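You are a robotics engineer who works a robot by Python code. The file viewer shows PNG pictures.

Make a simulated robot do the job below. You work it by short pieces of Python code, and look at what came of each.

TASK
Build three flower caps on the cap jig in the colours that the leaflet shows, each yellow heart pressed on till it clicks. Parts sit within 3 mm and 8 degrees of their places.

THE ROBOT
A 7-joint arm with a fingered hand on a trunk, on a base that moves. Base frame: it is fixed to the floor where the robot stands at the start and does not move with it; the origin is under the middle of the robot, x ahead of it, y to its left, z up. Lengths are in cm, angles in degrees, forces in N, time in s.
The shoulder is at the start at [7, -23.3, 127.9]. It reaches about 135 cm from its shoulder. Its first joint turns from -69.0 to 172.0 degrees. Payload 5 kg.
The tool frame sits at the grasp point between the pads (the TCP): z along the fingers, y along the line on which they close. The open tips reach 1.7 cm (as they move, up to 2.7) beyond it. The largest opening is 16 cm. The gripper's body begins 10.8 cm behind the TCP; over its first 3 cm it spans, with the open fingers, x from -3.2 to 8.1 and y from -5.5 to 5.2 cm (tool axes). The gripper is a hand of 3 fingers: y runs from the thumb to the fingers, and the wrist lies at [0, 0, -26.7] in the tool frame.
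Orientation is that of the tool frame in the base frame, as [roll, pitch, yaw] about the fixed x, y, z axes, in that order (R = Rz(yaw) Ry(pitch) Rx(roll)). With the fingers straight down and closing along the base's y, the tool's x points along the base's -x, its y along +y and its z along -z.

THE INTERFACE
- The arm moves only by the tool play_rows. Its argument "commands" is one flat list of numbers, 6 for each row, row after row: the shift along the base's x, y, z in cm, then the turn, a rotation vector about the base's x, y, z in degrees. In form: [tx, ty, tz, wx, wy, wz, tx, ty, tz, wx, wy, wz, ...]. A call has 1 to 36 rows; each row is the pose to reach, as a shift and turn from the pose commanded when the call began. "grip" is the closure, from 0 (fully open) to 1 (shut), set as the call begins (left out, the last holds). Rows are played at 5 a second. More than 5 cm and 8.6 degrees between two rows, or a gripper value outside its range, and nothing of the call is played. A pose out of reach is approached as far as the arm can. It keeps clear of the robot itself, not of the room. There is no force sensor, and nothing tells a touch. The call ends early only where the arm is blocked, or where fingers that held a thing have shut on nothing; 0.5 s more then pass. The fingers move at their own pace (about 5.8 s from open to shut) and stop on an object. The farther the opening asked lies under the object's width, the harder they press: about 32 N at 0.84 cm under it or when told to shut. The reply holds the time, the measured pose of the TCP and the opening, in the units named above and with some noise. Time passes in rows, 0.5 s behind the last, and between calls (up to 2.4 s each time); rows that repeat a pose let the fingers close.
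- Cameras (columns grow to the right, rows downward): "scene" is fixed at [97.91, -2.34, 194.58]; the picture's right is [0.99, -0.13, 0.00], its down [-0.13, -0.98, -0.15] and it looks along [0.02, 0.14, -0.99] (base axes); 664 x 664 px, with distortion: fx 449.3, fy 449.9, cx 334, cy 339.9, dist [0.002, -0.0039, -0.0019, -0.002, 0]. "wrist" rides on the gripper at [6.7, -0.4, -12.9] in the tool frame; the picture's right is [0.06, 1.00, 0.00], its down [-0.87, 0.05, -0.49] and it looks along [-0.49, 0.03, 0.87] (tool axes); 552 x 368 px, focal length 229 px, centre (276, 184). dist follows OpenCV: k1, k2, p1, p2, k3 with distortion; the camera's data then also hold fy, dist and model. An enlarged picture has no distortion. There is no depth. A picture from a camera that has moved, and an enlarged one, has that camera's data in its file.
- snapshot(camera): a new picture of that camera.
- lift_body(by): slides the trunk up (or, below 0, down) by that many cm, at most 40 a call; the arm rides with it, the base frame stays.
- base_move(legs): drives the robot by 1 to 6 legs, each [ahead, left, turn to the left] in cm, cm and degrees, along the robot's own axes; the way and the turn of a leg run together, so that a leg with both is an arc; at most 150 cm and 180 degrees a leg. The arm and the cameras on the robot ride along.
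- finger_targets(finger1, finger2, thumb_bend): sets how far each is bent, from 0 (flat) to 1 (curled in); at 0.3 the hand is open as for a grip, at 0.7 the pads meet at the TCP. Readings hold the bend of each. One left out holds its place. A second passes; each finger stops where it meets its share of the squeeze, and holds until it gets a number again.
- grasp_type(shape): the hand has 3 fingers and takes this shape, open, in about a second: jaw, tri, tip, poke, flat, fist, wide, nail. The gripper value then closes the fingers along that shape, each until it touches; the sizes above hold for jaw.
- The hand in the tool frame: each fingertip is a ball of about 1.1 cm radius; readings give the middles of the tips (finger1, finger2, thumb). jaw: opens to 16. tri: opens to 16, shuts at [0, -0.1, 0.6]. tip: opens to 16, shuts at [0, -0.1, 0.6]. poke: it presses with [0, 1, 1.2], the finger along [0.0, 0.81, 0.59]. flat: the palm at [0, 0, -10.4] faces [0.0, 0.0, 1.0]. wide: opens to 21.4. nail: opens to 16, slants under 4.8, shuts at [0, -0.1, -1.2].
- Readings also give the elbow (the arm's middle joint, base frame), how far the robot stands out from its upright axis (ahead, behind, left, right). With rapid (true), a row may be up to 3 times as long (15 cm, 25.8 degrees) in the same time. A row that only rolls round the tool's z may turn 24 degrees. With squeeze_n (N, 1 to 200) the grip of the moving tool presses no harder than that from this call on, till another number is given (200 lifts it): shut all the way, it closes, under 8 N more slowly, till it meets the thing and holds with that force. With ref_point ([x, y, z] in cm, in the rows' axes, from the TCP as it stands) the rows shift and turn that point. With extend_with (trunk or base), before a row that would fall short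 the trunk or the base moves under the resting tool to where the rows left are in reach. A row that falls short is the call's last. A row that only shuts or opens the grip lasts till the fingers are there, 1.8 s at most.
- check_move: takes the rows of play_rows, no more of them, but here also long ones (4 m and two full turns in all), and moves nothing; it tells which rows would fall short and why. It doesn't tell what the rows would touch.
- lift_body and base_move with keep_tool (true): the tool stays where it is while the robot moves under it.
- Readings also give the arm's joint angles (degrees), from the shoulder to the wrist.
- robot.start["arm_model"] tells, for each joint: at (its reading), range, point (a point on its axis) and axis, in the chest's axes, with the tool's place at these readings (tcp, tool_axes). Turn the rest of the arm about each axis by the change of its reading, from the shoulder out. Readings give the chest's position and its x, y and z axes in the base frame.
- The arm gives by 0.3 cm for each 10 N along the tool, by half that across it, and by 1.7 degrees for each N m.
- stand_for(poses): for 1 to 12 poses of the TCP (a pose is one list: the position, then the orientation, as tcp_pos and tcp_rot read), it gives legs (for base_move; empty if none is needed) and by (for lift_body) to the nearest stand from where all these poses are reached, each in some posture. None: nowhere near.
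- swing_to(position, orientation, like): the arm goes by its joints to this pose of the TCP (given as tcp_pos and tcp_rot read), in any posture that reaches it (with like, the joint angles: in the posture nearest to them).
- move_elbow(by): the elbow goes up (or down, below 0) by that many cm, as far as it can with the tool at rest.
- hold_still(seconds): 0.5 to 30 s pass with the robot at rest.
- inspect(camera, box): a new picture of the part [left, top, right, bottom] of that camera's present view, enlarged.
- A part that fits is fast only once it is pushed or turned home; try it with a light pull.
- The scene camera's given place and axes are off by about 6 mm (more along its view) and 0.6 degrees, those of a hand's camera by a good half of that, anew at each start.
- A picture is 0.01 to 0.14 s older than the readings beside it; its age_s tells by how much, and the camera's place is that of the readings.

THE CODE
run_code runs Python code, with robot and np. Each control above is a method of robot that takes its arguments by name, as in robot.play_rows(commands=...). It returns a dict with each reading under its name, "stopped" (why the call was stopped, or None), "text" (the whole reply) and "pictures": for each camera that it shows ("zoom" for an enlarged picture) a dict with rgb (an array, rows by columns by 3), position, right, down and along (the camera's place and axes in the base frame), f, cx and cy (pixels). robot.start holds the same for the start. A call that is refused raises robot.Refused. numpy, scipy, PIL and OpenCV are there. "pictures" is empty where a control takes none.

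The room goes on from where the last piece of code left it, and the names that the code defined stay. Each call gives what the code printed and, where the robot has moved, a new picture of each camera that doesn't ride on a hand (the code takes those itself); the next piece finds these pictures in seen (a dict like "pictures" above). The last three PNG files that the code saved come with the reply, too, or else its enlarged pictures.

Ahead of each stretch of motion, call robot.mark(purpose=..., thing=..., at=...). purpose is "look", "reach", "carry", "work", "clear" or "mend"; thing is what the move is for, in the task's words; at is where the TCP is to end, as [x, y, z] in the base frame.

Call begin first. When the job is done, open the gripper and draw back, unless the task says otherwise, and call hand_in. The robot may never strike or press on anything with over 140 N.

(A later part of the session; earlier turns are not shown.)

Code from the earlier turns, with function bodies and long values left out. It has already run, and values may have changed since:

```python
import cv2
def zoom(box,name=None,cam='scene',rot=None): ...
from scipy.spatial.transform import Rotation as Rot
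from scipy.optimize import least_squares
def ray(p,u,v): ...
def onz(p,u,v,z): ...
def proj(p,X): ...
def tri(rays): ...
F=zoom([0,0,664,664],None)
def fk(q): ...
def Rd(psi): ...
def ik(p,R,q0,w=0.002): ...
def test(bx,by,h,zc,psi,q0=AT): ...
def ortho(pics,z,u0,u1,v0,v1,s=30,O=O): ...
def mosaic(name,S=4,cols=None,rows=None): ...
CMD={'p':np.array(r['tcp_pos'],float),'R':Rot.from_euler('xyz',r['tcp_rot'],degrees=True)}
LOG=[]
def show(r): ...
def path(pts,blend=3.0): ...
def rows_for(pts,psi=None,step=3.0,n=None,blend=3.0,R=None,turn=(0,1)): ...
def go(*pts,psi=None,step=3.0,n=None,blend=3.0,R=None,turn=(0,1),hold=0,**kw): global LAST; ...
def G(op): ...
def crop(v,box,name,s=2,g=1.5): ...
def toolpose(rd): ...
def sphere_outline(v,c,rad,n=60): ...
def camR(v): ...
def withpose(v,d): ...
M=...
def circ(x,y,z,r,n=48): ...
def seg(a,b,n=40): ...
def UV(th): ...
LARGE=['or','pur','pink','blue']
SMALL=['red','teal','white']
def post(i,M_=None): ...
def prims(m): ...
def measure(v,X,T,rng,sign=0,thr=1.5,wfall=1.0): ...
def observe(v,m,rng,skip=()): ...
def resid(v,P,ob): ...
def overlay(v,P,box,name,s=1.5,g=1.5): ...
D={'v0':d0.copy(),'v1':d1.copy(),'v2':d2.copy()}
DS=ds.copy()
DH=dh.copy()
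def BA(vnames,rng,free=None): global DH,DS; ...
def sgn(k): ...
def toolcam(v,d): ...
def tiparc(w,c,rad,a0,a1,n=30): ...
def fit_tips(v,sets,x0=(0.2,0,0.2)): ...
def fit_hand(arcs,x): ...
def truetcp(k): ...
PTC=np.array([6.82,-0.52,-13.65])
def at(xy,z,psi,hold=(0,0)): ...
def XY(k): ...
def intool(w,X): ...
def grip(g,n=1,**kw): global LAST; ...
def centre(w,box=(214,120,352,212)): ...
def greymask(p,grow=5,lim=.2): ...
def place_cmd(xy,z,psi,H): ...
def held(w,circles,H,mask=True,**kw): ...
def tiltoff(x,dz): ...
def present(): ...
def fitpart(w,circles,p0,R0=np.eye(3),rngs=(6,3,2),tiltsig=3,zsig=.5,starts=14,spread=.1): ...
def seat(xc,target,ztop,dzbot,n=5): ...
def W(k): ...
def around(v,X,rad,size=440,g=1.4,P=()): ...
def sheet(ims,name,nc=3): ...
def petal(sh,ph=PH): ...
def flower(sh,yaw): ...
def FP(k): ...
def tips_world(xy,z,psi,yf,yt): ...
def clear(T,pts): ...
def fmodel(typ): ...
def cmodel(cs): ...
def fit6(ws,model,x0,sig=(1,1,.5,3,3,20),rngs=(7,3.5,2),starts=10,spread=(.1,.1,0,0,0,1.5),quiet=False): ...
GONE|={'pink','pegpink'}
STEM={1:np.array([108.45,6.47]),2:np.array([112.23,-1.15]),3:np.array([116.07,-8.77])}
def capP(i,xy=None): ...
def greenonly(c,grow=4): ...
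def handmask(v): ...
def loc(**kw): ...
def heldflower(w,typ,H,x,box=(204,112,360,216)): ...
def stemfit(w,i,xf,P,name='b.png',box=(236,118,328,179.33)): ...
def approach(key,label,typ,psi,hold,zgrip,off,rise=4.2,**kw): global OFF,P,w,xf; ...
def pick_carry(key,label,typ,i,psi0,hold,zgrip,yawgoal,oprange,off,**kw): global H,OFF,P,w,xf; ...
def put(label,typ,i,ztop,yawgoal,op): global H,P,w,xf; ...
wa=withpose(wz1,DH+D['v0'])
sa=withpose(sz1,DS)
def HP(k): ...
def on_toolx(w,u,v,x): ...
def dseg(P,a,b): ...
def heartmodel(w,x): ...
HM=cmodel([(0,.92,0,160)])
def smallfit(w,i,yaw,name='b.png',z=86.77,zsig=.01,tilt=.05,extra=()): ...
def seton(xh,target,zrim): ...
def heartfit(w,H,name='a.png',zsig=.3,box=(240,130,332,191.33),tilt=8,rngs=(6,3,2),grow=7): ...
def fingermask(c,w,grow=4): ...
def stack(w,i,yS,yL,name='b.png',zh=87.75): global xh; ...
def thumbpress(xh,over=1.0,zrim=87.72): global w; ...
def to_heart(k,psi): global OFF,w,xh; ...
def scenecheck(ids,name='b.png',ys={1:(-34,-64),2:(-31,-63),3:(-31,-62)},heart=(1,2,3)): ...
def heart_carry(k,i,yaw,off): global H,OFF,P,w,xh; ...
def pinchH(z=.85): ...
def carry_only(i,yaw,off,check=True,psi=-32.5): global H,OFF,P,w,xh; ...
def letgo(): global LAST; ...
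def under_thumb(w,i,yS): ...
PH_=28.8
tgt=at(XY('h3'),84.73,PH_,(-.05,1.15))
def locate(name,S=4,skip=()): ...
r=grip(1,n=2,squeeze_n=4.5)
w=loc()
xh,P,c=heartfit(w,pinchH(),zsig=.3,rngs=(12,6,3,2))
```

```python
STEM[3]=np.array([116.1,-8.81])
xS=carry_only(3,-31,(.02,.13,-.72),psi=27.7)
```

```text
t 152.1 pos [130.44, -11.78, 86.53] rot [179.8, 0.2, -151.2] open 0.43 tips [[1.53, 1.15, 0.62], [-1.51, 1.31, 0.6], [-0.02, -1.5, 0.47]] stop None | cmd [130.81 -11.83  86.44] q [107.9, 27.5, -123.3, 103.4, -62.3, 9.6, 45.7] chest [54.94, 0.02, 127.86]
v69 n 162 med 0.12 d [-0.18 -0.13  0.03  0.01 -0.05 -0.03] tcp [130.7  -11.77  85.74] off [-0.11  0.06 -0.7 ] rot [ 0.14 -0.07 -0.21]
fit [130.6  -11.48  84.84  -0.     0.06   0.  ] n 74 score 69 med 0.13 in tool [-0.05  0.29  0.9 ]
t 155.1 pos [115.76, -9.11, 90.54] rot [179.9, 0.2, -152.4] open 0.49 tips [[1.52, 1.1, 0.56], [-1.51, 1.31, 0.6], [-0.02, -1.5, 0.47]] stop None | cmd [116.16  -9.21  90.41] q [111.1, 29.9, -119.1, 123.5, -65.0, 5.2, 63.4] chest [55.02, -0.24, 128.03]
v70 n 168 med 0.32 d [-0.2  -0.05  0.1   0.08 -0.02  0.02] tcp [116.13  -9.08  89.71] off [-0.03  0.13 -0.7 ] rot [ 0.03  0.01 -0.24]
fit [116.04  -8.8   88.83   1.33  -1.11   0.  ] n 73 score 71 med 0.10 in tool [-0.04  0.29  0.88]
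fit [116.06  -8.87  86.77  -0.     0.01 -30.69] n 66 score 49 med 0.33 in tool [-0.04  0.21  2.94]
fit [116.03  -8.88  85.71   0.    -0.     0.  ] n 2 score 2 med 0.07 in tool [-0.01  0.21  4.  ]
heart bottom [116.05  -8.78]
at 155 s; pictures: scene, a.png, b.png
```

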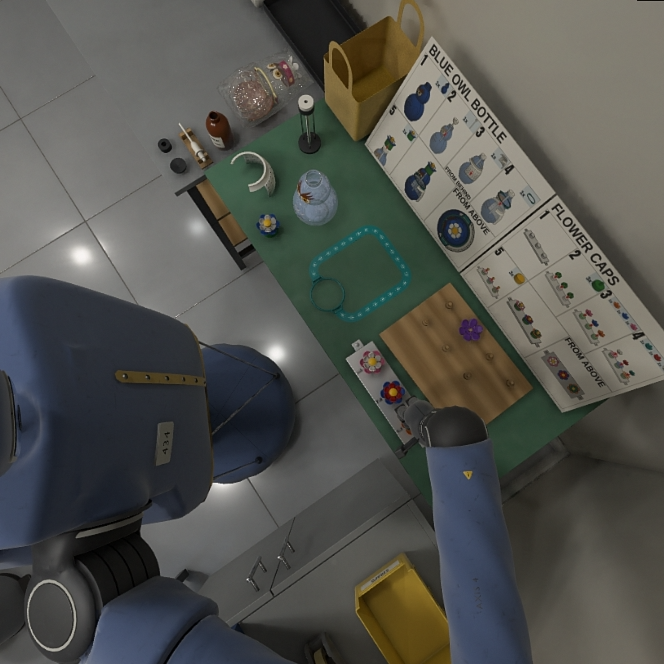

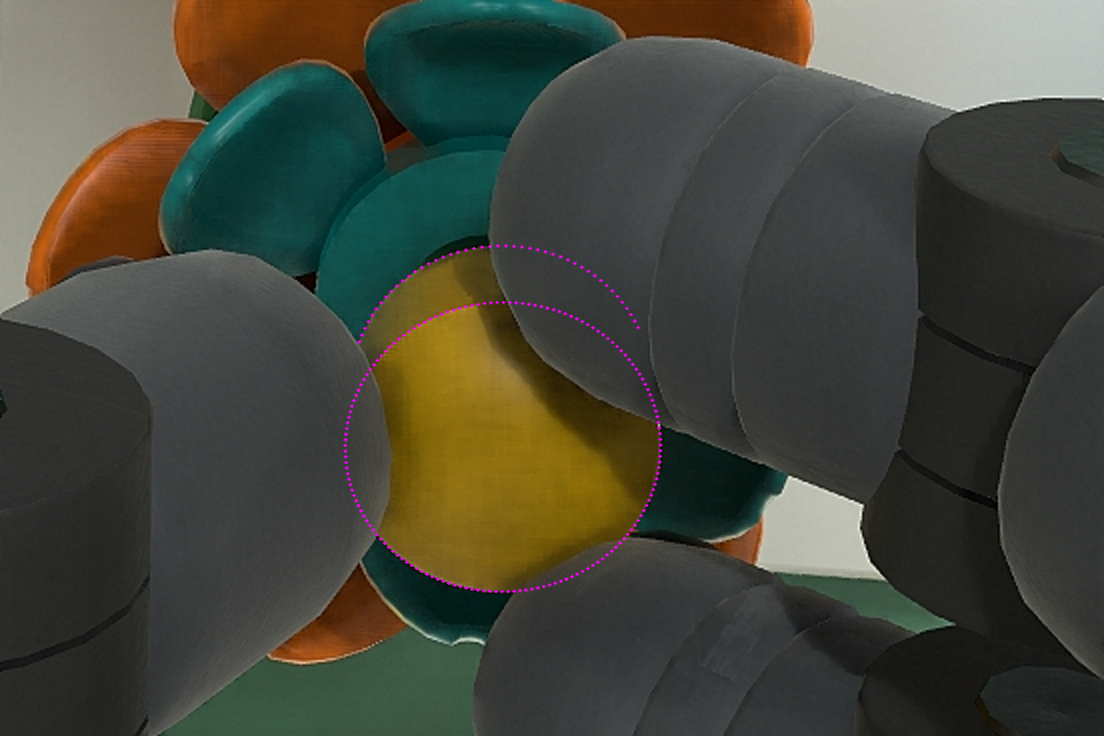

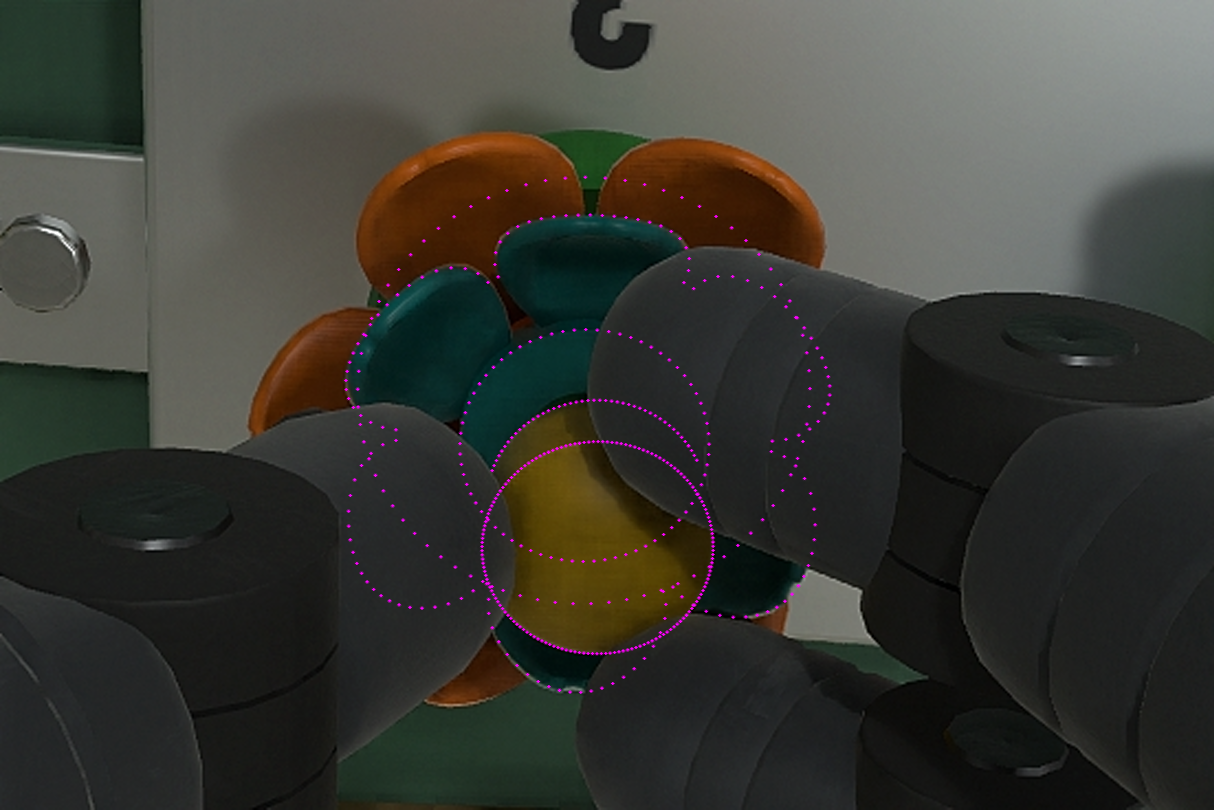

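```python
H=intool(w,xh[:3])
seton(xh,[116.08,-8.84],87.98)
w=loc();xh,P,c=heartfit(w,H,zsig=.2)
xS,xs=smallfit(w,3,-31,extra=P)
assert xh[2]<88.15 and np.hypot(*xh[3:5])<5 and np.linalg.norm(xh[:2]-xS[:2])<.16
letgo();w=loc();xh,xS,xL=stack(w,3,-31,-60.5,zh=87.9)
```

```text
t 156.1 pos [115.98, -9.1, 89.6] rot [179.9, 0.2, -152.4] open 0.49 tips [[1.52, 1.1, 0.56], [-1.51, 1.31, 0.6], [-0.02, -1.5, 0.47]] stop None | cmd [116.19  -9.27  89.57] q [110.3, 29.8, -119.4, 123.2, -64.8, 4.5, 63.1] chest [55.02, -0.23, 128.03]
v71 n 116 med 0.27 d [-0.15 -0.02  0.03  0.03 -0.03  0.01] tcp [116.15  -9.07  88.87] off [-0.04  0.2  -0.7 ] rot [-0.    0.   -0.21]
fit [116.05  -8.8   87.99   1.43  -0.89   0.  ] n 73 score 71 med 0.10 in tool [-0.04  0.28  0.88]
fit [116.03  -8.8   86.77  -0.     0.   -31.57] n 52 score 42 med 0.20 in tool [-0.02  0.29  2.1 ]
fit [116.05  -8.79  85.71  -0.     0.     0.  ] n 1 score 1 med 0.00 in tool [-0.04  0.3   3.16]
t 158.2 pos [116.04, -9.29, 90.24] rot [179.8, 0.3, -152.4] open 2.56 tips [[1.5, 2.22, 0.63], [-1.51, 2.27, 0.6], [0.01, -2.38, 0.44]] stop None | cmd [116.19  -9.27  90.17] q [110.8, 30.0, -119.1, 123.4, -65.1, 4.9, 63.1] chest [55.02, -0.23, 128.03]
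v72 n 166 med 0.33 d [-0.13 -0.08  0.18  0.1   0.02  0.04] tcp [116.2   -9.15  89.41] off [ 0.01  0.12 -0.75] rot [ 0.12 -0.02 -0.22]
fit [116.04  -8.78  87.86  -0.09   0.17   0.  ] n 206 score 195 med 0.11 in tool [-0.02  0.4   1.56]
fit [116.04  -8.76  86.78  -0.69   0.08 -30.76] n 258 score 192 med 0.32 in tool [-0.03  0.42  2.64]
fit [116.1   -8.81  86.17  -0.76  -0.81 -60.89] n 76 score 52 med 0.37 in tool [-0.06  0.34  3.25]
rim over hub: by size 1.08, by parallax 1.05
at 158 s; pictures: scene, a.png, b.png
```

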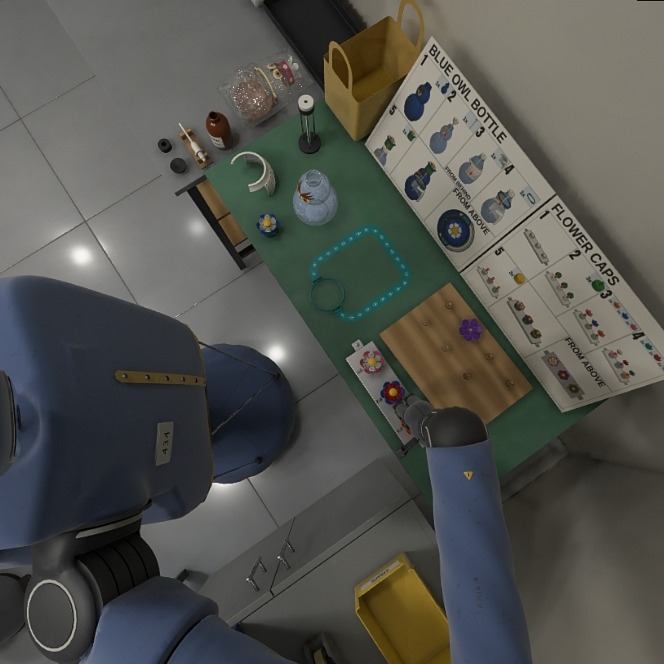

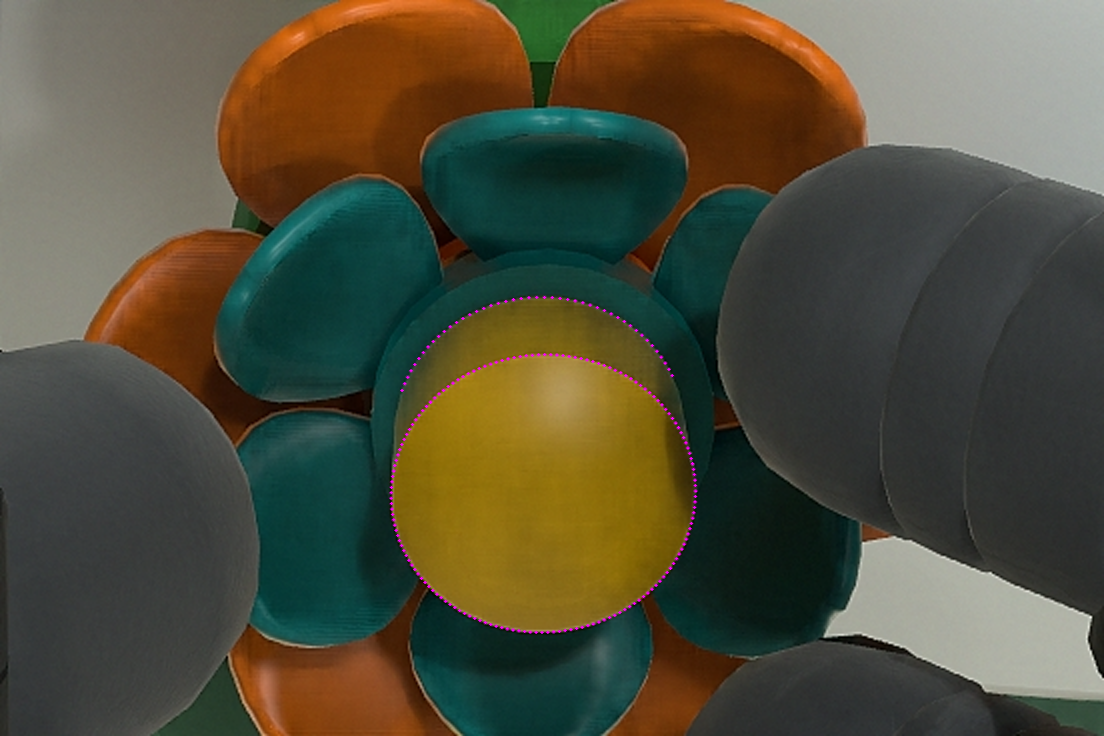

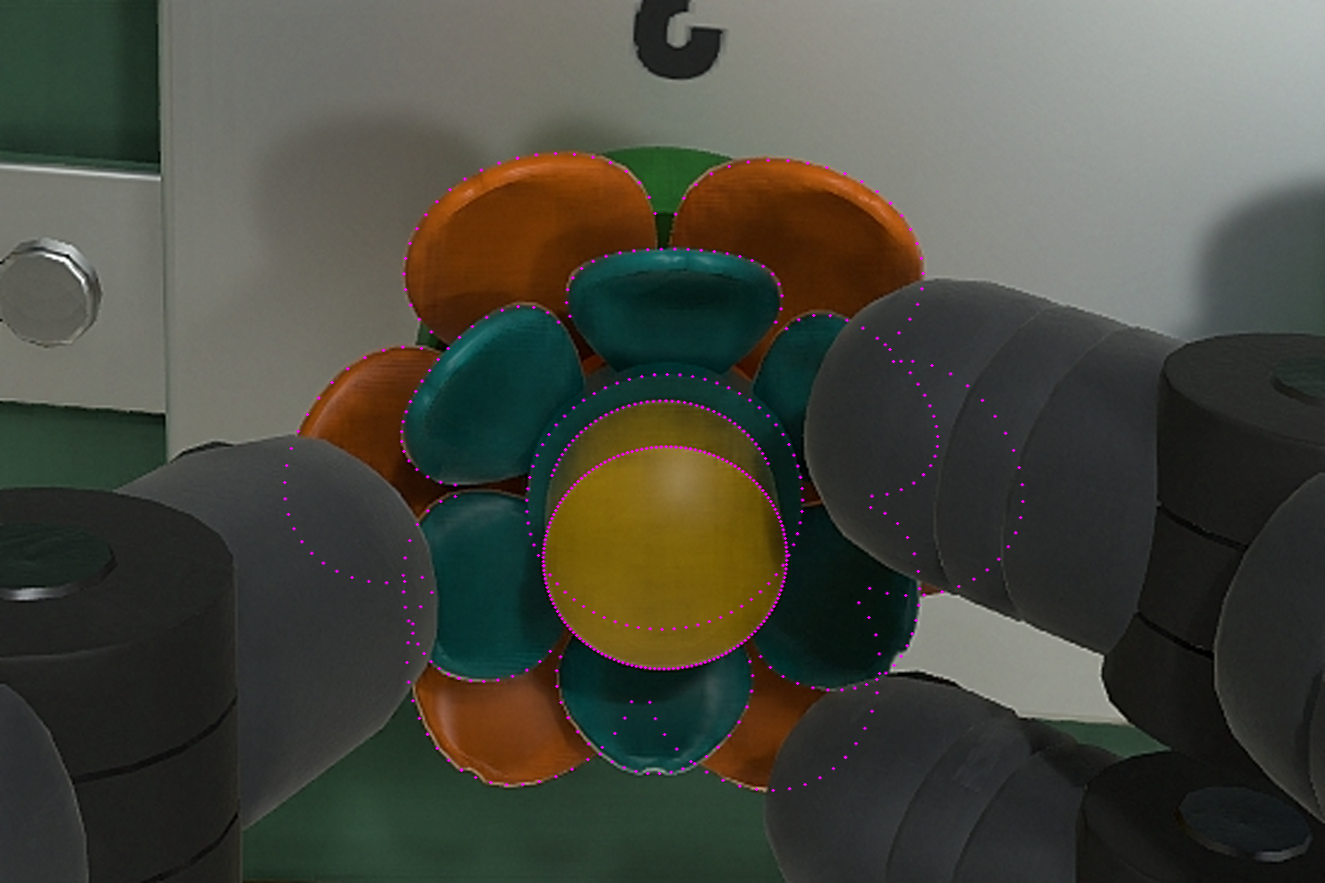

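```python
STEM[3]=xh[:2].copy()
pc=thumbpress(xh)
under_thumb(w,3,-30.8)
```

```text
t 160.5 pos [114.88, -6.84, 90.33] rot [-178.8, 0.3, -152.4] open 2.73 tips [[1.5, 2.22, 0.63], [-1.51, 2.27, 0.6], [-0.03, -2.46, 0.44]] stop None | cmd [114.97  -6.86  89.4 ] q [111.0, 26.7, -118.7, 124.1, -65.2, 4.4, 67.0] chest [54.77, -0.08, 127.84]
v73 n 132 med 0.38 d [-0.19 -0.14  0.22 -0.    0.02  0.05] tcp [115.    -6.83  89.53] off [0.04 0.03 0.13] rot [-1.02 -0.89 -0.34]
contact cmd [114.97  -6.86  90.4 ] thumb [116.16  -9.01  89.15]
fit [116.01  -8.76  87.72   0.01   0.09   0.  ] n 111 score 95 med 0.31 in tool [-0.01 -2.13  1.86]
fit [115.99  -8.73  86.77  -0.87   0.5  -30.38] n 118 score 85 med 0.31 in tool [ 0.01 -2.08  2.81]
rim over hub by parallax 1.00
at 161 s; pictures: scene, c.png, a.png
```

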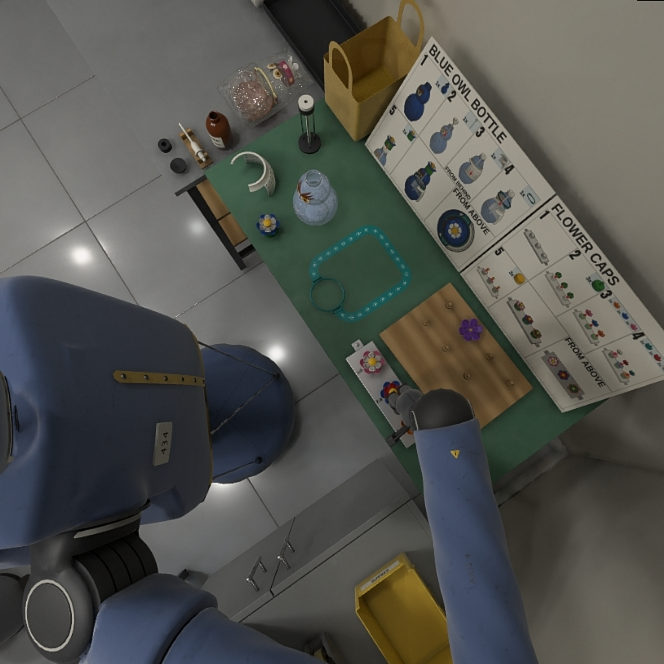

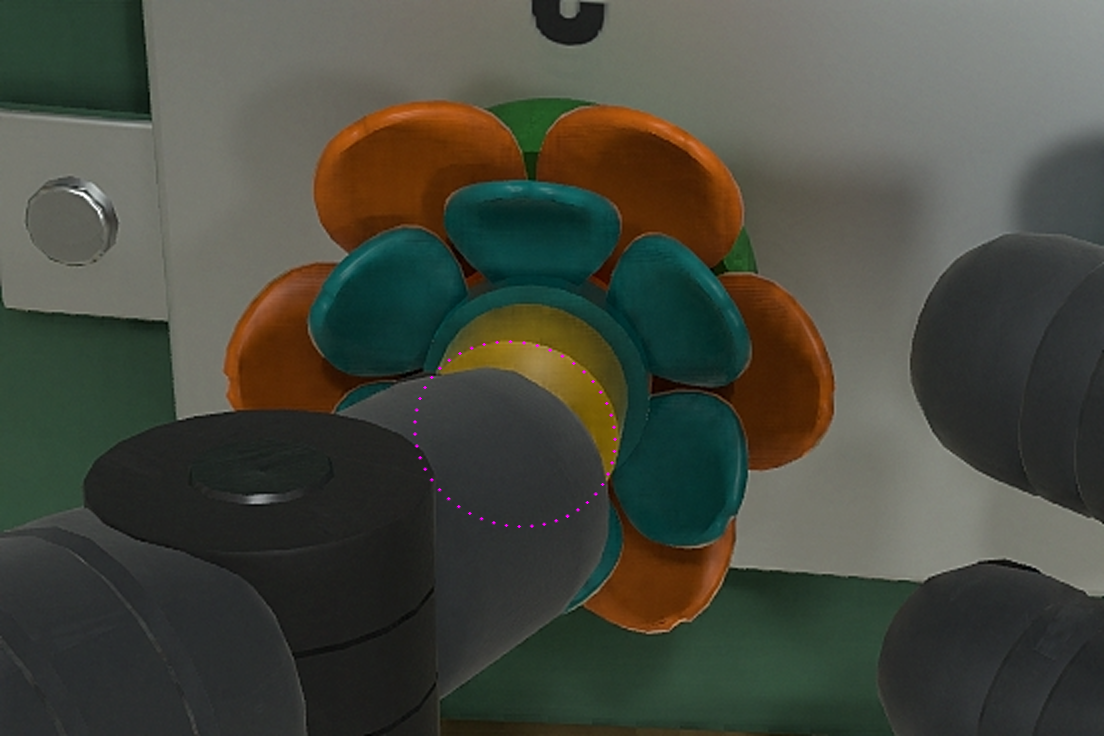

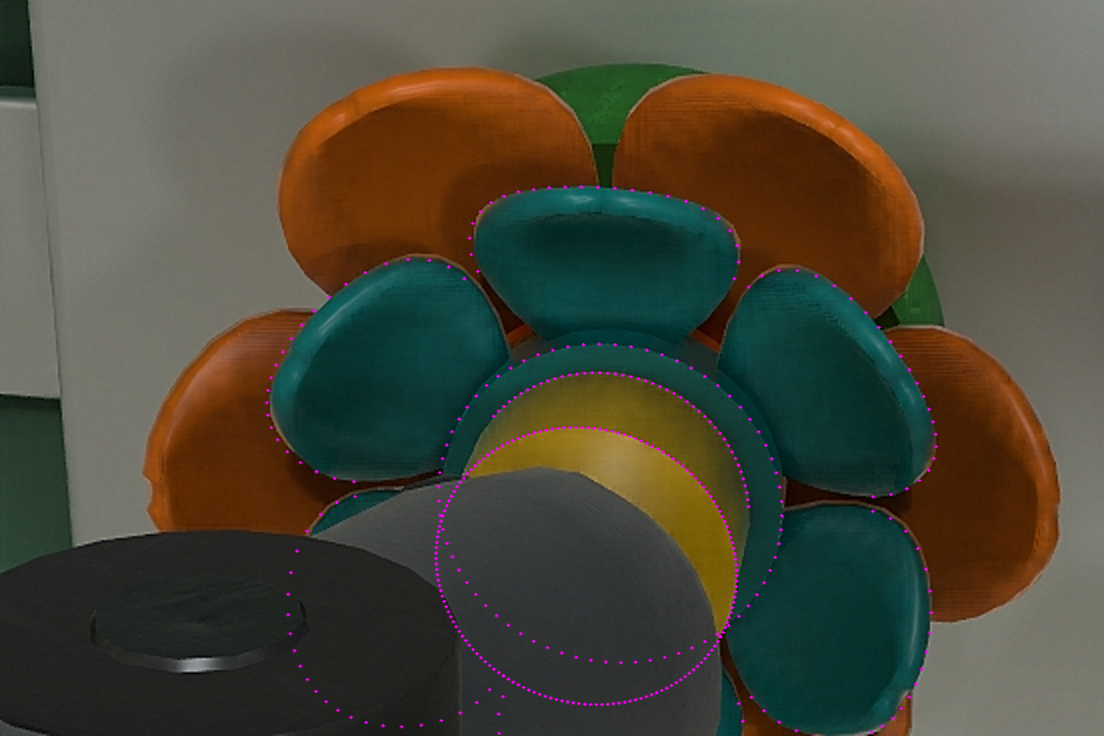

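```python
up=np.array([114.6,-3.5,97.5])
robot.mark(purpose='clear',thing='flower caps',at=up.tolist())
go(CMD['p']+[0,0,3.5],up,blend=1.5,n=7)
w=loc();WF=w
def zoomon(w,X,S=6):
    q=proj(w,X)/4;hw,hh=276/S,184/S;return centre(w,(q[0]-hw,q[1]-hh,q[0]+hw,q[1]+hh))
def pair(i,views,yS,yL):
    for v in views: v.pop('mask',None)
    for v in views:
        if 'tcp' in v: v['mask']=fingermask(v,v,8)
    xh,P=fit6(views,HM,[*STEM[i],87.78,0,0,0],sig=(1,1,.5,.5,.5,.01),rngs=(8,4,2),starts=12)
    for v in views:
        m=v.get('mask',np.zeros(v['rgb'].shape[:2],bool)).astype(np.uint8)
        q=np.vstack([proj(v,circ(xh[0],xh[1],xh[2]+dz,1.0)[0]) for dz in (0,-.95)]).astype(np.int32);cv2.fillConvexPoly(m,cv2.convexHull(q),1);v['mask']=m>0
    xS,PS_=fit6(views,fmodel('S')[:2],[*xh[:2],86.77,0,0,yS],sig=(1,1,.3,3,3,20),rngs=(5,3,2),starts=10,spread=(.05,.05,.05,0,0,2))
    print('== flower',i,'rim over hub %.3f'%(xh[2]-xS[2]))
    return xh,xS,[around(v,[*STEM[i],86.8],3.6,460,P=P+PS_) for v in views]
CZ={i:zoomon(w,[*STEM[i],86.8]) for i in (1,2,3)};ims=[];RES={}
for i,ys in ((1,-35),(2,-33.3),(3,-30.6)):
    a,b,im=pair(i,[CZ[i]],ys,0);RES[i]=(a,b);ims+=im
sheet(ims,'a.png')
so=withpose(F,DS)['position']
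def rr(o,X): d=np.array(X)-o;return o,d/np.linalg.norm(d)
for i,(h,s) in {1:([108.48,6.49,87.72],[108.46,6.47,86.77]),2:([112.27,-1.25,87.72],[112.23,-1.27,86.77])}.items():
    A=tri([rr(so,h),rr(w['position'],RES[i][0][:3])]);B=tri([rr(so,s),rr(w['position'],RES[i][1][:3])]);print(i,A,B,A[0][2]-B[0][2])
```

```text
t 162.4 pos [114.26, -3.39, 97.42] rot [179.9, 0.2, -152.4] open 2.51 tips [[1.5, 2.22, 0.63], [-1.51, 2.27, 0.6], [-0.02, -2.39, 0.46]] stop None | cmd [114.6  -3.5  97.5] q [115.5, 25.2, -113.7, 124.4, -67.0, 11.9, 70.1] chest [54.9, 0.02, 127.91]
v74 n 246 med 0.27 d [-0.15 -0.2   0.13 -0.1  -0.01  0.16] tcp [114.48  -3.31  96.58] off [-0.12  0.19 -0.92] rot [ 0.13 -0.18 -0.24]
fit [108.49   6.47  87.59   0.04  -0.05   0.  ] n 160 score 154 med 0.08 in tool [ 0.84 11.44  9.  ]
fit [108.49   6.41  86.7    0.1   -0.19 -35.16] n 187 score 135 med 0.33 in tool [ 0.88 11.38  9.89]
== flower 1 rim over hub 0.884
fit [112.26  -1.31  87.68  -0.05   0.07   0.  ] n 160 score 157 med 0.08 in tool [1.08 2.8  8.9 ]
fit [112.23  -1.33  86.73  -0.36   0.1  -33.34] n 158 score 137 med 0.19 in tool [1.13 2.79 9.85]
== flower 2 rim over hub 0.952
fit [116.04  -8.77  87.69   0.03   0.09  -0.  ] n 160 score 157 med 0.07 in tool [ 1.17 -5.56  8.89]
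fit [116.02  -8.74  86.74   0.07   0.33 -30.19] n 186 score 147 med 0.24 in tool [ 1.17 -5.53  9.84]
== flower 3 rim over hub 0.955
1 (array([108.49,   6.51,  87.52]), [np.float64(0.005376111901847685), np.float64(0.005376111901864462)]) (array([108.48,   6.49,  86.56]), [np.float64(0.0015035608347875903), np.float64(0.0015035608347633378)]) 0.9653955365444773
2 (array([112.3 ,  -1.25,  87.44]), [np.float64(0.005838943032149843), np.float64(0.005838943032121307)]) (array([112.27,  -1.27,  86.45]), [np.float64(0.002487686370426966), np.float64(0.002487686370412034)]) 0.9924836196422291
at 162 s; pictures: scene, a.png
```

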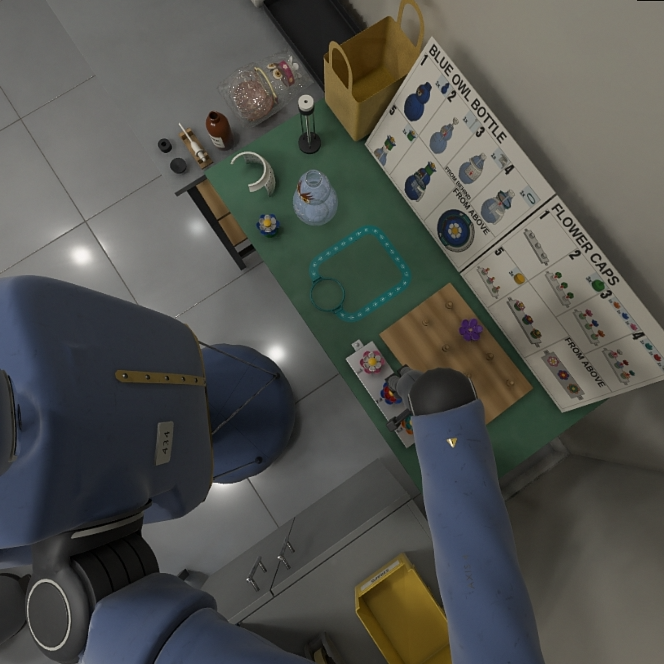

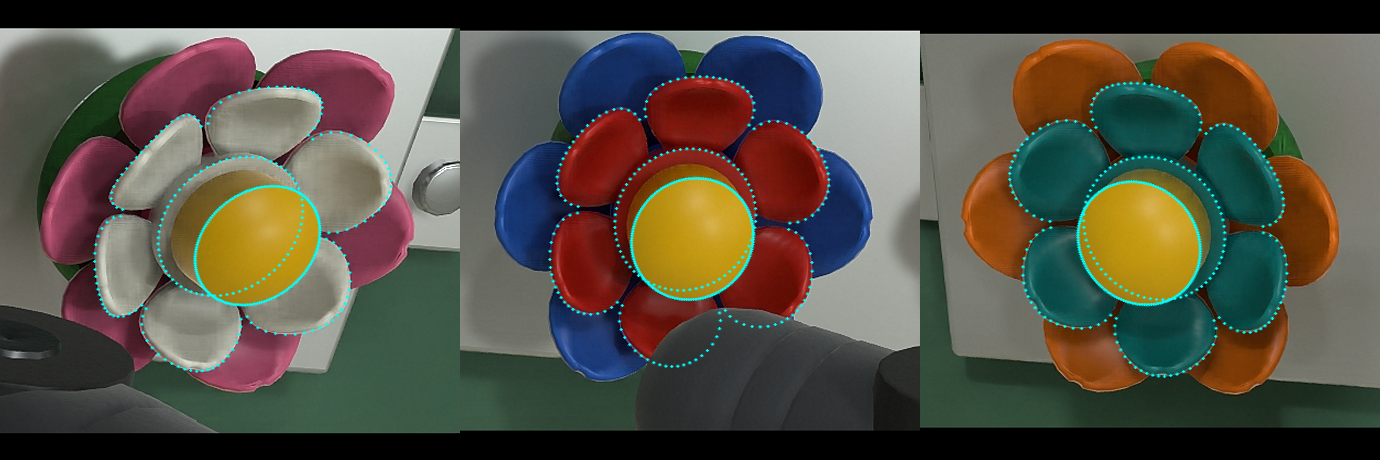

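```python
end=np.array([101.5,-8.5,103.])
rows,_,_=rows_for([end],n=22);print(robot.check_move(commands=rows.ravel().tolist())['text'])
robot.mark(purpose='clear',thing='flower caps',at=end.tolist())
go(end,n=22,grip=0,squeeze_n=200)
w=loc();ims=[]
for i,ys in ((1,-35),(2,-33.3),(3,-30.3)):
    a,b,im=pair(i,[zoomon(w,[*STEM[i],86.8])],ys,0);ims+=im
    A=tri([rr(WF['position'],RES[i][0][:3]),rr(w['position'],a[:3])]);B=tri([rr(WF['position'],RES[i][1][:3]),rr(w['position'],b[:3])]);print('TRI',i,A[0],B[0],round(A[0][2]-B[0][2],3))
sheet(ims,'a.png')
scenecheck([1,2,3],ys={1:(-35,-65),2:(-33.5,-61),3:(-31,-61)})
```

```text
every row is in reach
fingertips at the last pose, as now bent (base frame): [[98.8, -7.1, 102.4], [101.5, -5.7, 102.5], [102.4, -10.6, 102.6]]
t 168.0 pos [101.28, -8.42, 102.99] rot [179.9, 0.2, -152.4] open 15.98 tips [[1.52, 9.04, 0.69], [-1.48, 9.12, 0.69], [-0.02, -9.21, 0.51]] stop None | cmd [101.5  -8.5 103. ] q [122.8, 31.3, -109.0, 142.7, -67.3, 15.6, 83.2] chest [54.91, 0.02, 127.76]
v75 n 466 med 0.45 d [-0.09  0.02  0.04  0.01 -0.18  0.07] tcp [101.43  -8.28 102.28] off [-0.07  0.22 -0.72] rot [ 0.02 -0.1  -0.35]
fit [108.51   6.53  87.63  -0.04  -0.1    0.  ] n 160 score 153 med 0.07 in tool [-13.07   9.91  14.67]
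fit [108.43   6.4   86.84   0.31  -0.31 -35.29] n 182 score 145 med 0.25 in tool [-12.93   9.84  15.47]
== flower 1 rim over hub 0.794
TRI 1 [108.49   6.45  87.68] [108.48   6.44  86.71] 0.973
fit [112.18  -1.31  87.82  -0.06   0.08  -0.  ] n 160 score 159 med 0.04 in tool [-12.72   1.26  14.48]
fit [112.2   -1.3   86.76   0.12  -0.55 -33.55] n 184 score 150 med 0.20 in tool [-12.74   1.26  15.55]
== flower 2 rim over hub 1.068
TRI 2 [112.25  -1.29  87.72] [112.22  -1.31  86.73] 0.993
fit [115.95  -8.77  87.83  -0.01   0.07  -0.  ] n 160 score 158 med 0.05 in tool [-12.64  -7.1   14.48]
fit [116.    -8.73  86.75   0.4   -0.26 -30.06] n 182 score 152 med 0.22 in tool [-12.71  -7.09  15.56]
== flower 3 rim over hub 1.083
TRI 3 [116.02  -8.77  87.73] [116.02  -8.73  86.73] 1.001
flower 1 post [108.45   6.43]
fit [108.46   6.48  86.24  -0.43  -0.6  -64.94] n 141 score 112 med 0.25 in tool 
fit [108.46   6.47  86.77  -0.31   0.34 -35.  ] n 214 score 186 med 0.16 in tool 
fit [108.48   6.48  87.72  -0.    -0.    -0.  ] n 40 score 36 med 0.11 in tool 
flower 2 post [112.28  -1.19]
fit [112.25  -1.29  86.24   0.15   0.4  -60.3 ] n 142 score 127 med 0.18 in tool 
fit [112.23  -1.27  86.77   0.06   0.3  -33.3 ] n 210 score 184 med 0.16 in tool 
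fit [112.27  -1.25  87.72   0.    -0.     0.  ] n 40 score 38 med 0.08 in tool 
flower 3 post [116.1  -8.8]
fit [116.08  -8.75  86.24   0.32   0.45 -59.84] n 141 score 129 med 0.16 in tool 
fit [116.05  -8.69  86.77   0.3    0.53 -30.12] n 210 score 174 med 0.23 in tool 
fit [116.07  -8.73  87.72  -0.    -0.     0.  ] n 40 score 39 med 0.07 in tool
at 168 s; pictures: scene, a.png, b.png
```

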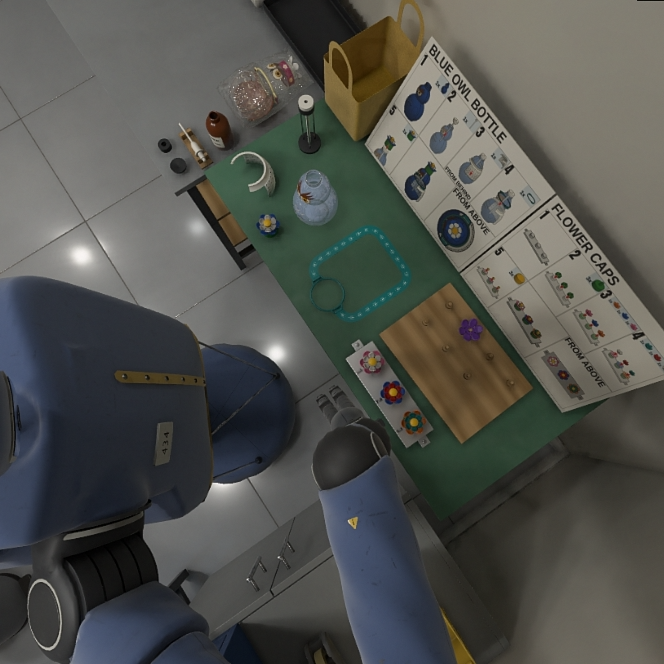

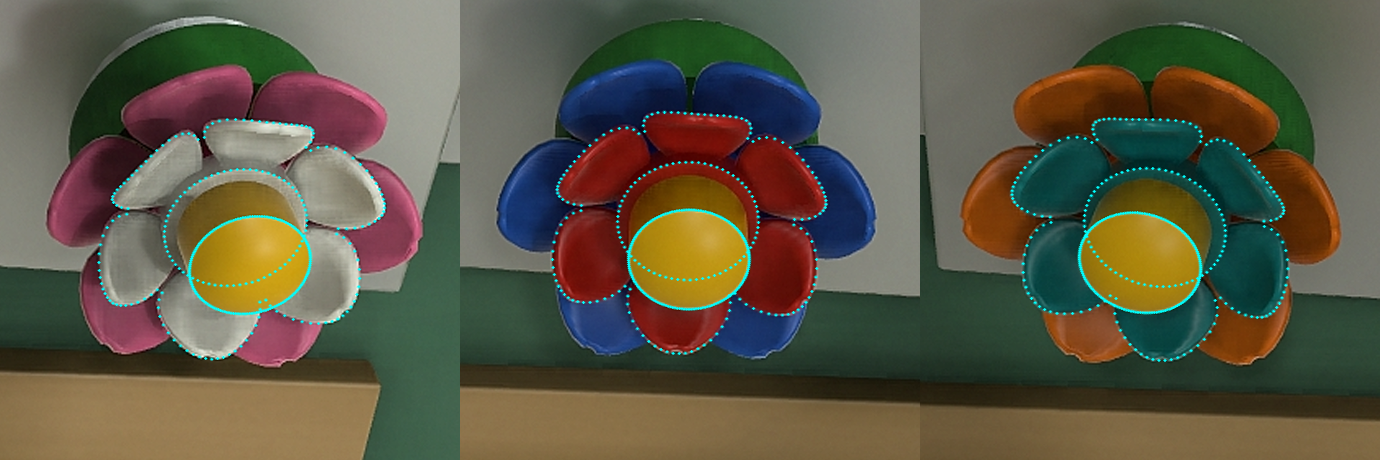

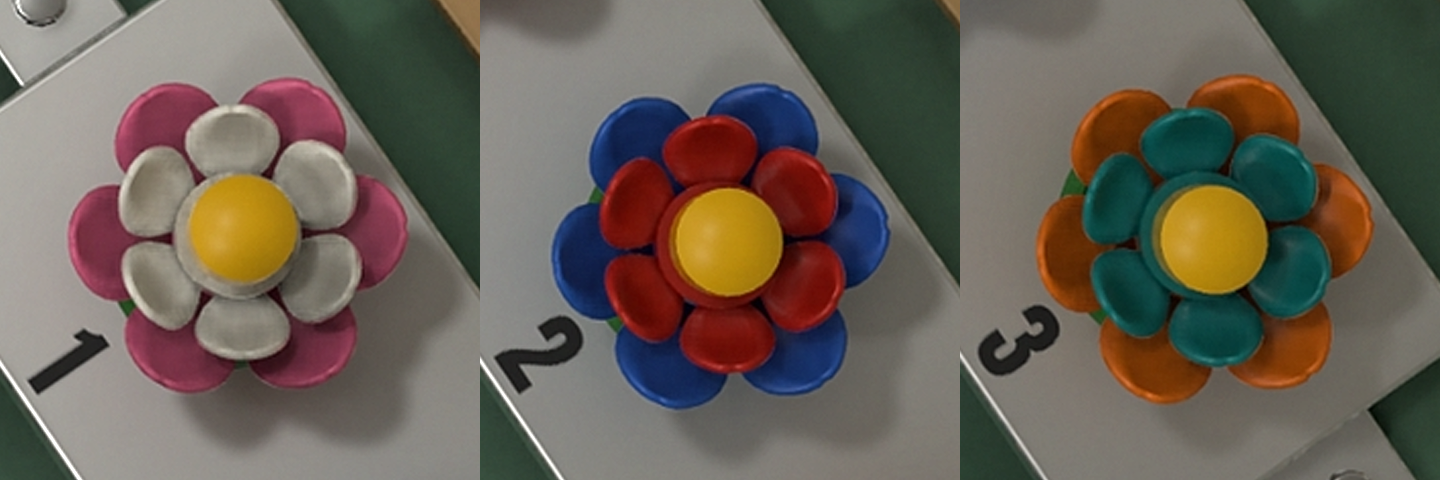

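```python
def gapfit(views,c0,zh,zr):
    x=np.array([c0[0],c0[1],zr,.92,c0[0],c0[1],zh,1.1])
    for rng in (4,2.5,2,2):
        ob=[]
        for v in views:
            v=dict(v);v.pop('mask',None);a=measure(v,*circ(*x[:4],120),rng,0,.8)
            m=np.zeros(v['rgb'].shape[:2],np.uint8);q=np.vstack([proj(v,circ(x[0],x[1],x[2]+dz,1.0)[0]) for dz in (0,-.95)]).astype(np.int32);cv2.fillConvexPoly(m,cv2.convexHull(q),1);v['mask']=m>0
            ob.append((a,measure(v,*circ(*x[4:],120),min(rng,2.5),0,.8)))
        def f(y): return np.concatenate([((proj(v,circ(*yy,120)[0][ok])-e[ok])*n[ok]).sum(1) for v,o in zip(views,ob) for yy,(ok,e,n) in zip((y[:4],y[4:]),o)]+[[(y[7]-1.1)/.004]])
        s=least_squares(f,x,loss='cauchy',f_scale=.4);x=s.x
    with np.printoptions(precision=3): print(x,'rim-hub %.3f'%(x[2]-x[6]),'med %.2f'%np.median(abs(s.fun)))
for i,c0 in {1:(108.485,6.445),2:(112.235,-1.30),3:(116.02,-8.75)}.items():
    gapfit([CZ[i],zoomon(w,[*STEM[i],86.8])],c0,86.73,87.71)
print('sample');gapfit([wa,sa],(87.575,44.14),85.86,86.81)
# same view geometry before and after the press: heart against the green cap's rim and the hub, by size
for k,i in (('v53',1),('v64',2),('v72',3)):
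    v=W(k);print(k,v['tcp'][0])
sheet([around(W(k),[*STEM[i],87.2],1.8,460,g=1.6) for k,i in (('v53',1),('v64',2),('v72',3),('v54',1),('v65',2),('v73',3))]+[around(zoomon(w,[*STEM[i],86.8]),[*STEM[i],87.2],1.8,460,g=1.6) for i in (1,2,3)],'a.png')
```

```text
[108.498   6.509  87.663   0.919 108.495   6.482  86.687   1.108] rim-hub 0.976 med 0.22
[112.25   -1.315  87.725   0.918 112.228  -1.327  86.711   1.1  ] rim-hub 1.014 med 0.26
[116.026  -8.766  87.725   0.92  116.026  -8.737  86.715   1.098] rim-hub 1.009 med 0.12
sample
[87.576 44.141 86.799  0.917 87.577 44.141 85.859  1.101] rim-hub 0.941 med 0.08
v53 [108.55   6.54  89.11]
v64 [112.24  -1.34  89.42]
v72 [116.2   -9.15  89.41]
at 168 s; pictures: a.png
```

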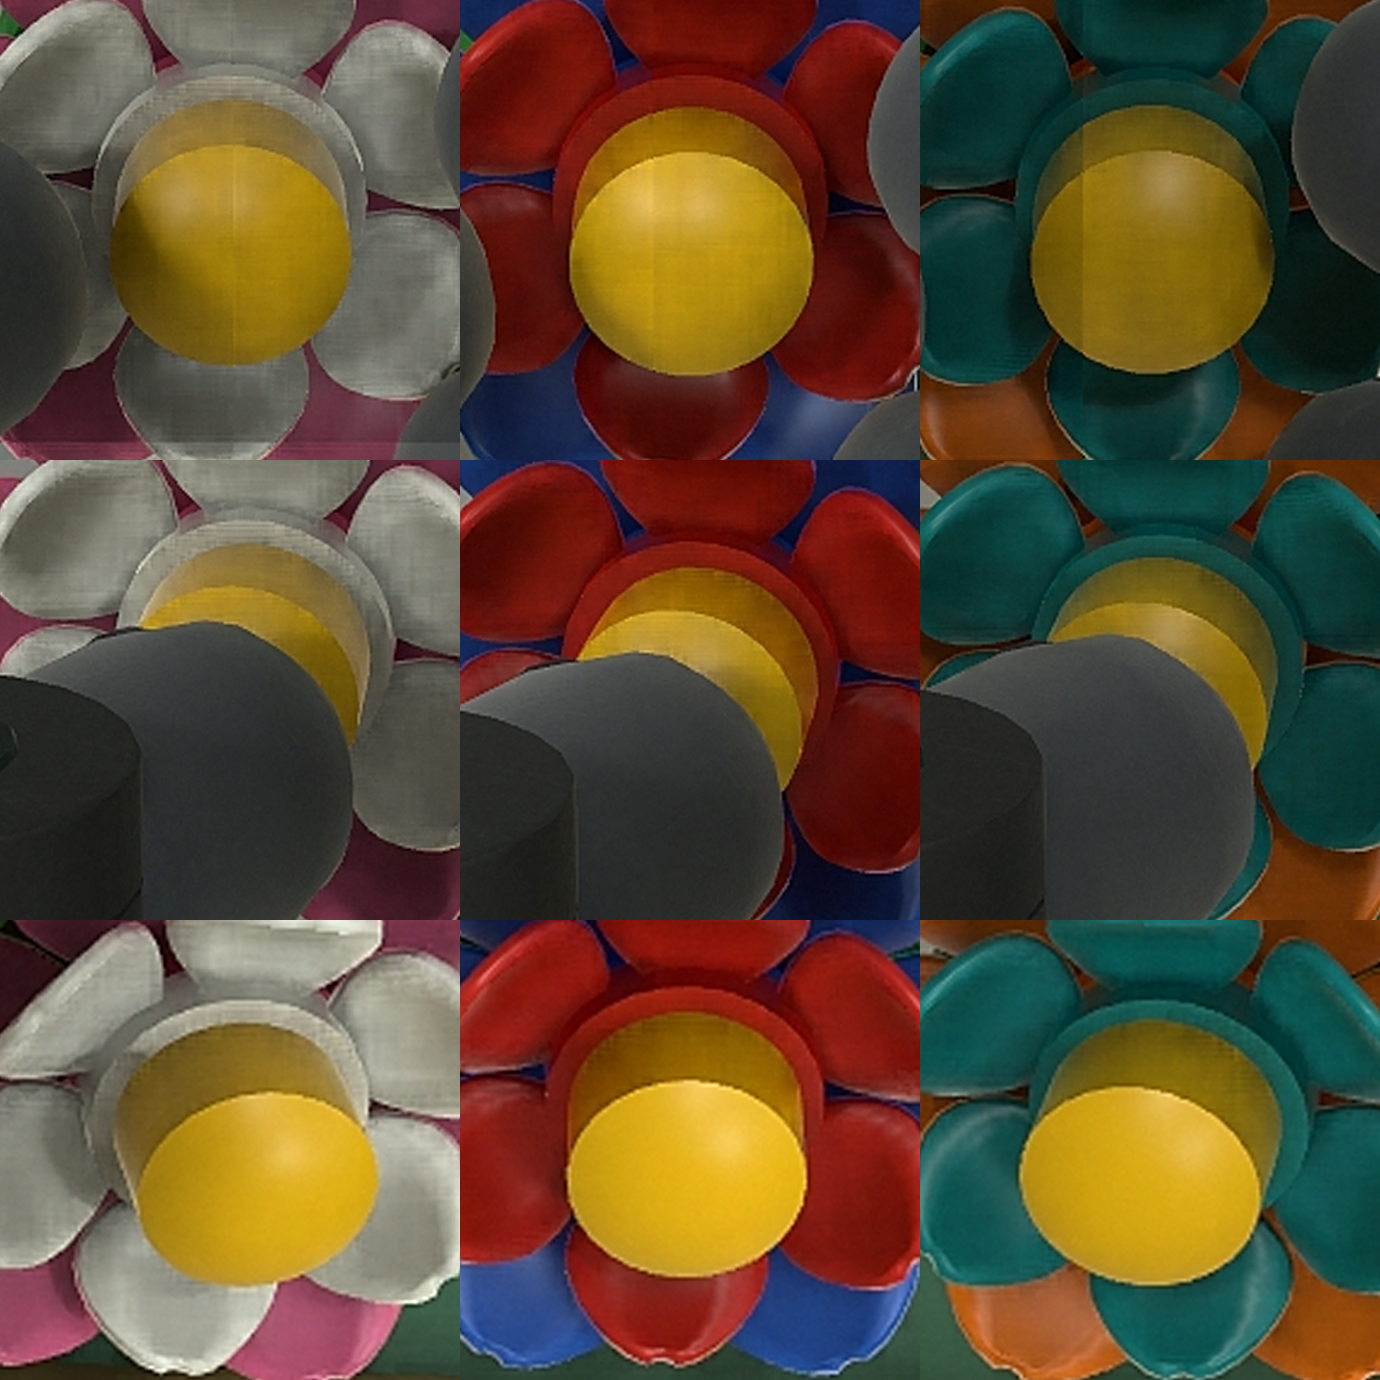

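```python
def allfit(views,c0,z0,yS,yL):
    vs=[dict(v) for v in views]
    for v in vs: v.pop('mask',None)
    xh,_=fit6(vs,HM,[*c0,z0,0,0,0],sig=(1,1,.5,.05,.05,.01),rngs=(4,2),starts=4,quiet=True)
    def addmask(Xs):
        for v in vs:
            m=v.get('mask',np.zeros(v['rgb'].shape[:2],bool)).astype(np.uint8);cv2.fillConvexPoly(m,cv2.convexHull(proj(v,Xs).astype(np.int32)),1);v['mask']=m>0
    addmask(np.vstack([circ(xh[0],xh[1],xh[2]+dz,1.0)[0] for dz in (0,-.95)]))
    xS,_=fit6(vs,fmodel('S')[:1],[*c0,z0-.98,0,0,yS],sig=(1,1,.5,1,1,20),rngs=(4,2),starts=4,quiet=True)
    addmask(np.vstack([circ(xS[0],xS[1],xS[2]+.44,2.35)[0],circ(xS[0],xS[1],xS[2]-.1,2.1)[0]]))
    xL,_=fit6(vs,fmodel('L')[:1],[*c0,z0-1.5,0,0,yL],sig=(1,1,.5,1,1,20),rngs=(4,2),starts=4,quiet=True)
    print('rim %.3f  rim-S %.3f  S-L %.3f  rim-L %.3f'%(xh[2],xh[2]-xS[2],xS[2]-xL[2],xh[2]-xL[2]))
for i,(c0,yS,yL) in {1:((108.49,6.47),-35,-65),2:((112.24,-1.30),-33.3,-60.3),3:((116.02,-8.75),-30.1,-59.9)}.items():
    q=proj(withpose(F,DS),[*STEM[i],86.5]);sv=withpose(zoom([float(x) for x in (q[0]-55,q[1]-55,q[0]+55,q[1]+55)]),DS);sv['fl']=sv['rgb'].astype(np.float32)
    zz=zoomon(w,[*STEM[i],86.8]);allfit([CZ[i],zz],c0,87.71,yS,yL);allfit([sv,zz],c0,87.71,yS,yL)
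print('sample');allfit([wa,sa],(87.575,44.14),86.81,-33.3,-63.3)
zoom([335,275,540,460],'a.png');None
```

```text
rim 87.517  rim-S 0.783  S-L 0.590  rim-L 1.373
rim 87.705  rim-S 0.984  S-L 0.542  rim-L 1.526
rim 87.713  rim-S 0.992  S-L 0.566  rim-L 1.558
rim 87.661  rim-S 0.995  S-L 0.513  rim-L 1.508
rim 87.724  rim-S 1.011  S-L 0.555  rim-L 1.566
rim 87.619  rim-S 0.998  S-L 0.516  rim-L 1.513
sample
rim 86.798  rim-S 0.935  S-L 0.524  rim-L 1.459
at 168 s; pictures: a.png
```

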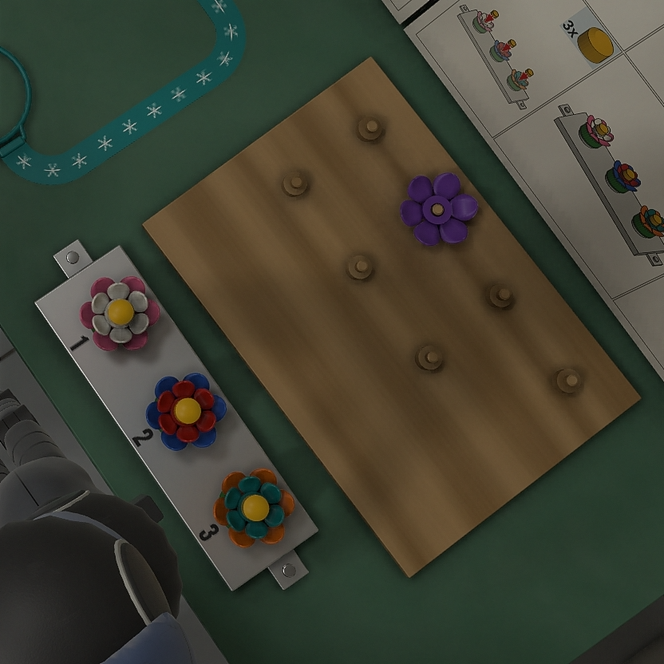

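```python
STEM[3]=np.array([116.06,-8.76]);psi=-29.9;OFF=np.array([-.03,.13,-.68])
tgt=at(STEM[3],87.0,psi,(-.03,.35))
robot.mark(purpose='reach',thing='flower cap',at=tgt.tolist())
pts_=[tgt+[0,0,6],tgt+[0,0,2.3]]
rows,_,_=rows_for(pts_,psi=psi,n=19,blend=2.5,turn=(0,.85));print(robot.check_move(commands=rows.ravel().tolist())['text'])
go(*pts_,psi=psi,n=19,blend=2.5,turn=(0,.85),grip=G(6.3))
GONE|={'tray0','tray1','tray2','tray3','pur'}
w=loc(skip=['peg'+k for k in LARGE+SMALL]);xh,xS,xL=stack(w,3,-30.1,-59.9)
```

```text
every row is in reach
fingertips at the last pose, as now bent (base frame): [[118.8, -0.6, 89.4], [121.5, -2.0, 89.3], [111.0, -17.1, 89.5]]
t 172.2 pos [115.64, -9.03, 89.91] rot [-179.9, 0.2, 150.0] open 6.37 tips [[1.49, 4.16, 0.67], [-1.53, 4.07, 0.57], [0.02, -4.38, 0.51]] stop None | cmd [115.89  -9.18  89.98] q [109.4, 30.2, -117.4, 123.6, -66.9, 4.3, 121.1] chest [55.1, -0.16, 127.91]
v76 n 62 med 0.19 d [ 0.05 -0.09 -0.13  0.02  0.04 -0.04] tcp [115.79  -8.95  89.27] off [-0.1   0.23 -0.71] rot [-0.14 -0.04 -0.08]
fit [116.02  -8.7   87.85   0.11   0.1   -0.  ] n 206 score 199 med 0.11 in tool [-0.07  0.33  1.43]
fit [116.01  -8.67  86.86  -0.06   0.37 -30.11] n 358 score 268 med 0.33 in tool [-0.04  0.35  2.41]
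fit [116.06  -8.74  86.28   0.29  -0.48 -59.71] n 131 score 92 med 0.38 in tool [-0.12  0.32  2.99]
rim over hub: by size 0.99, by parallax 1.03
at 172 s; pictures: scene, a.png, b.png
```

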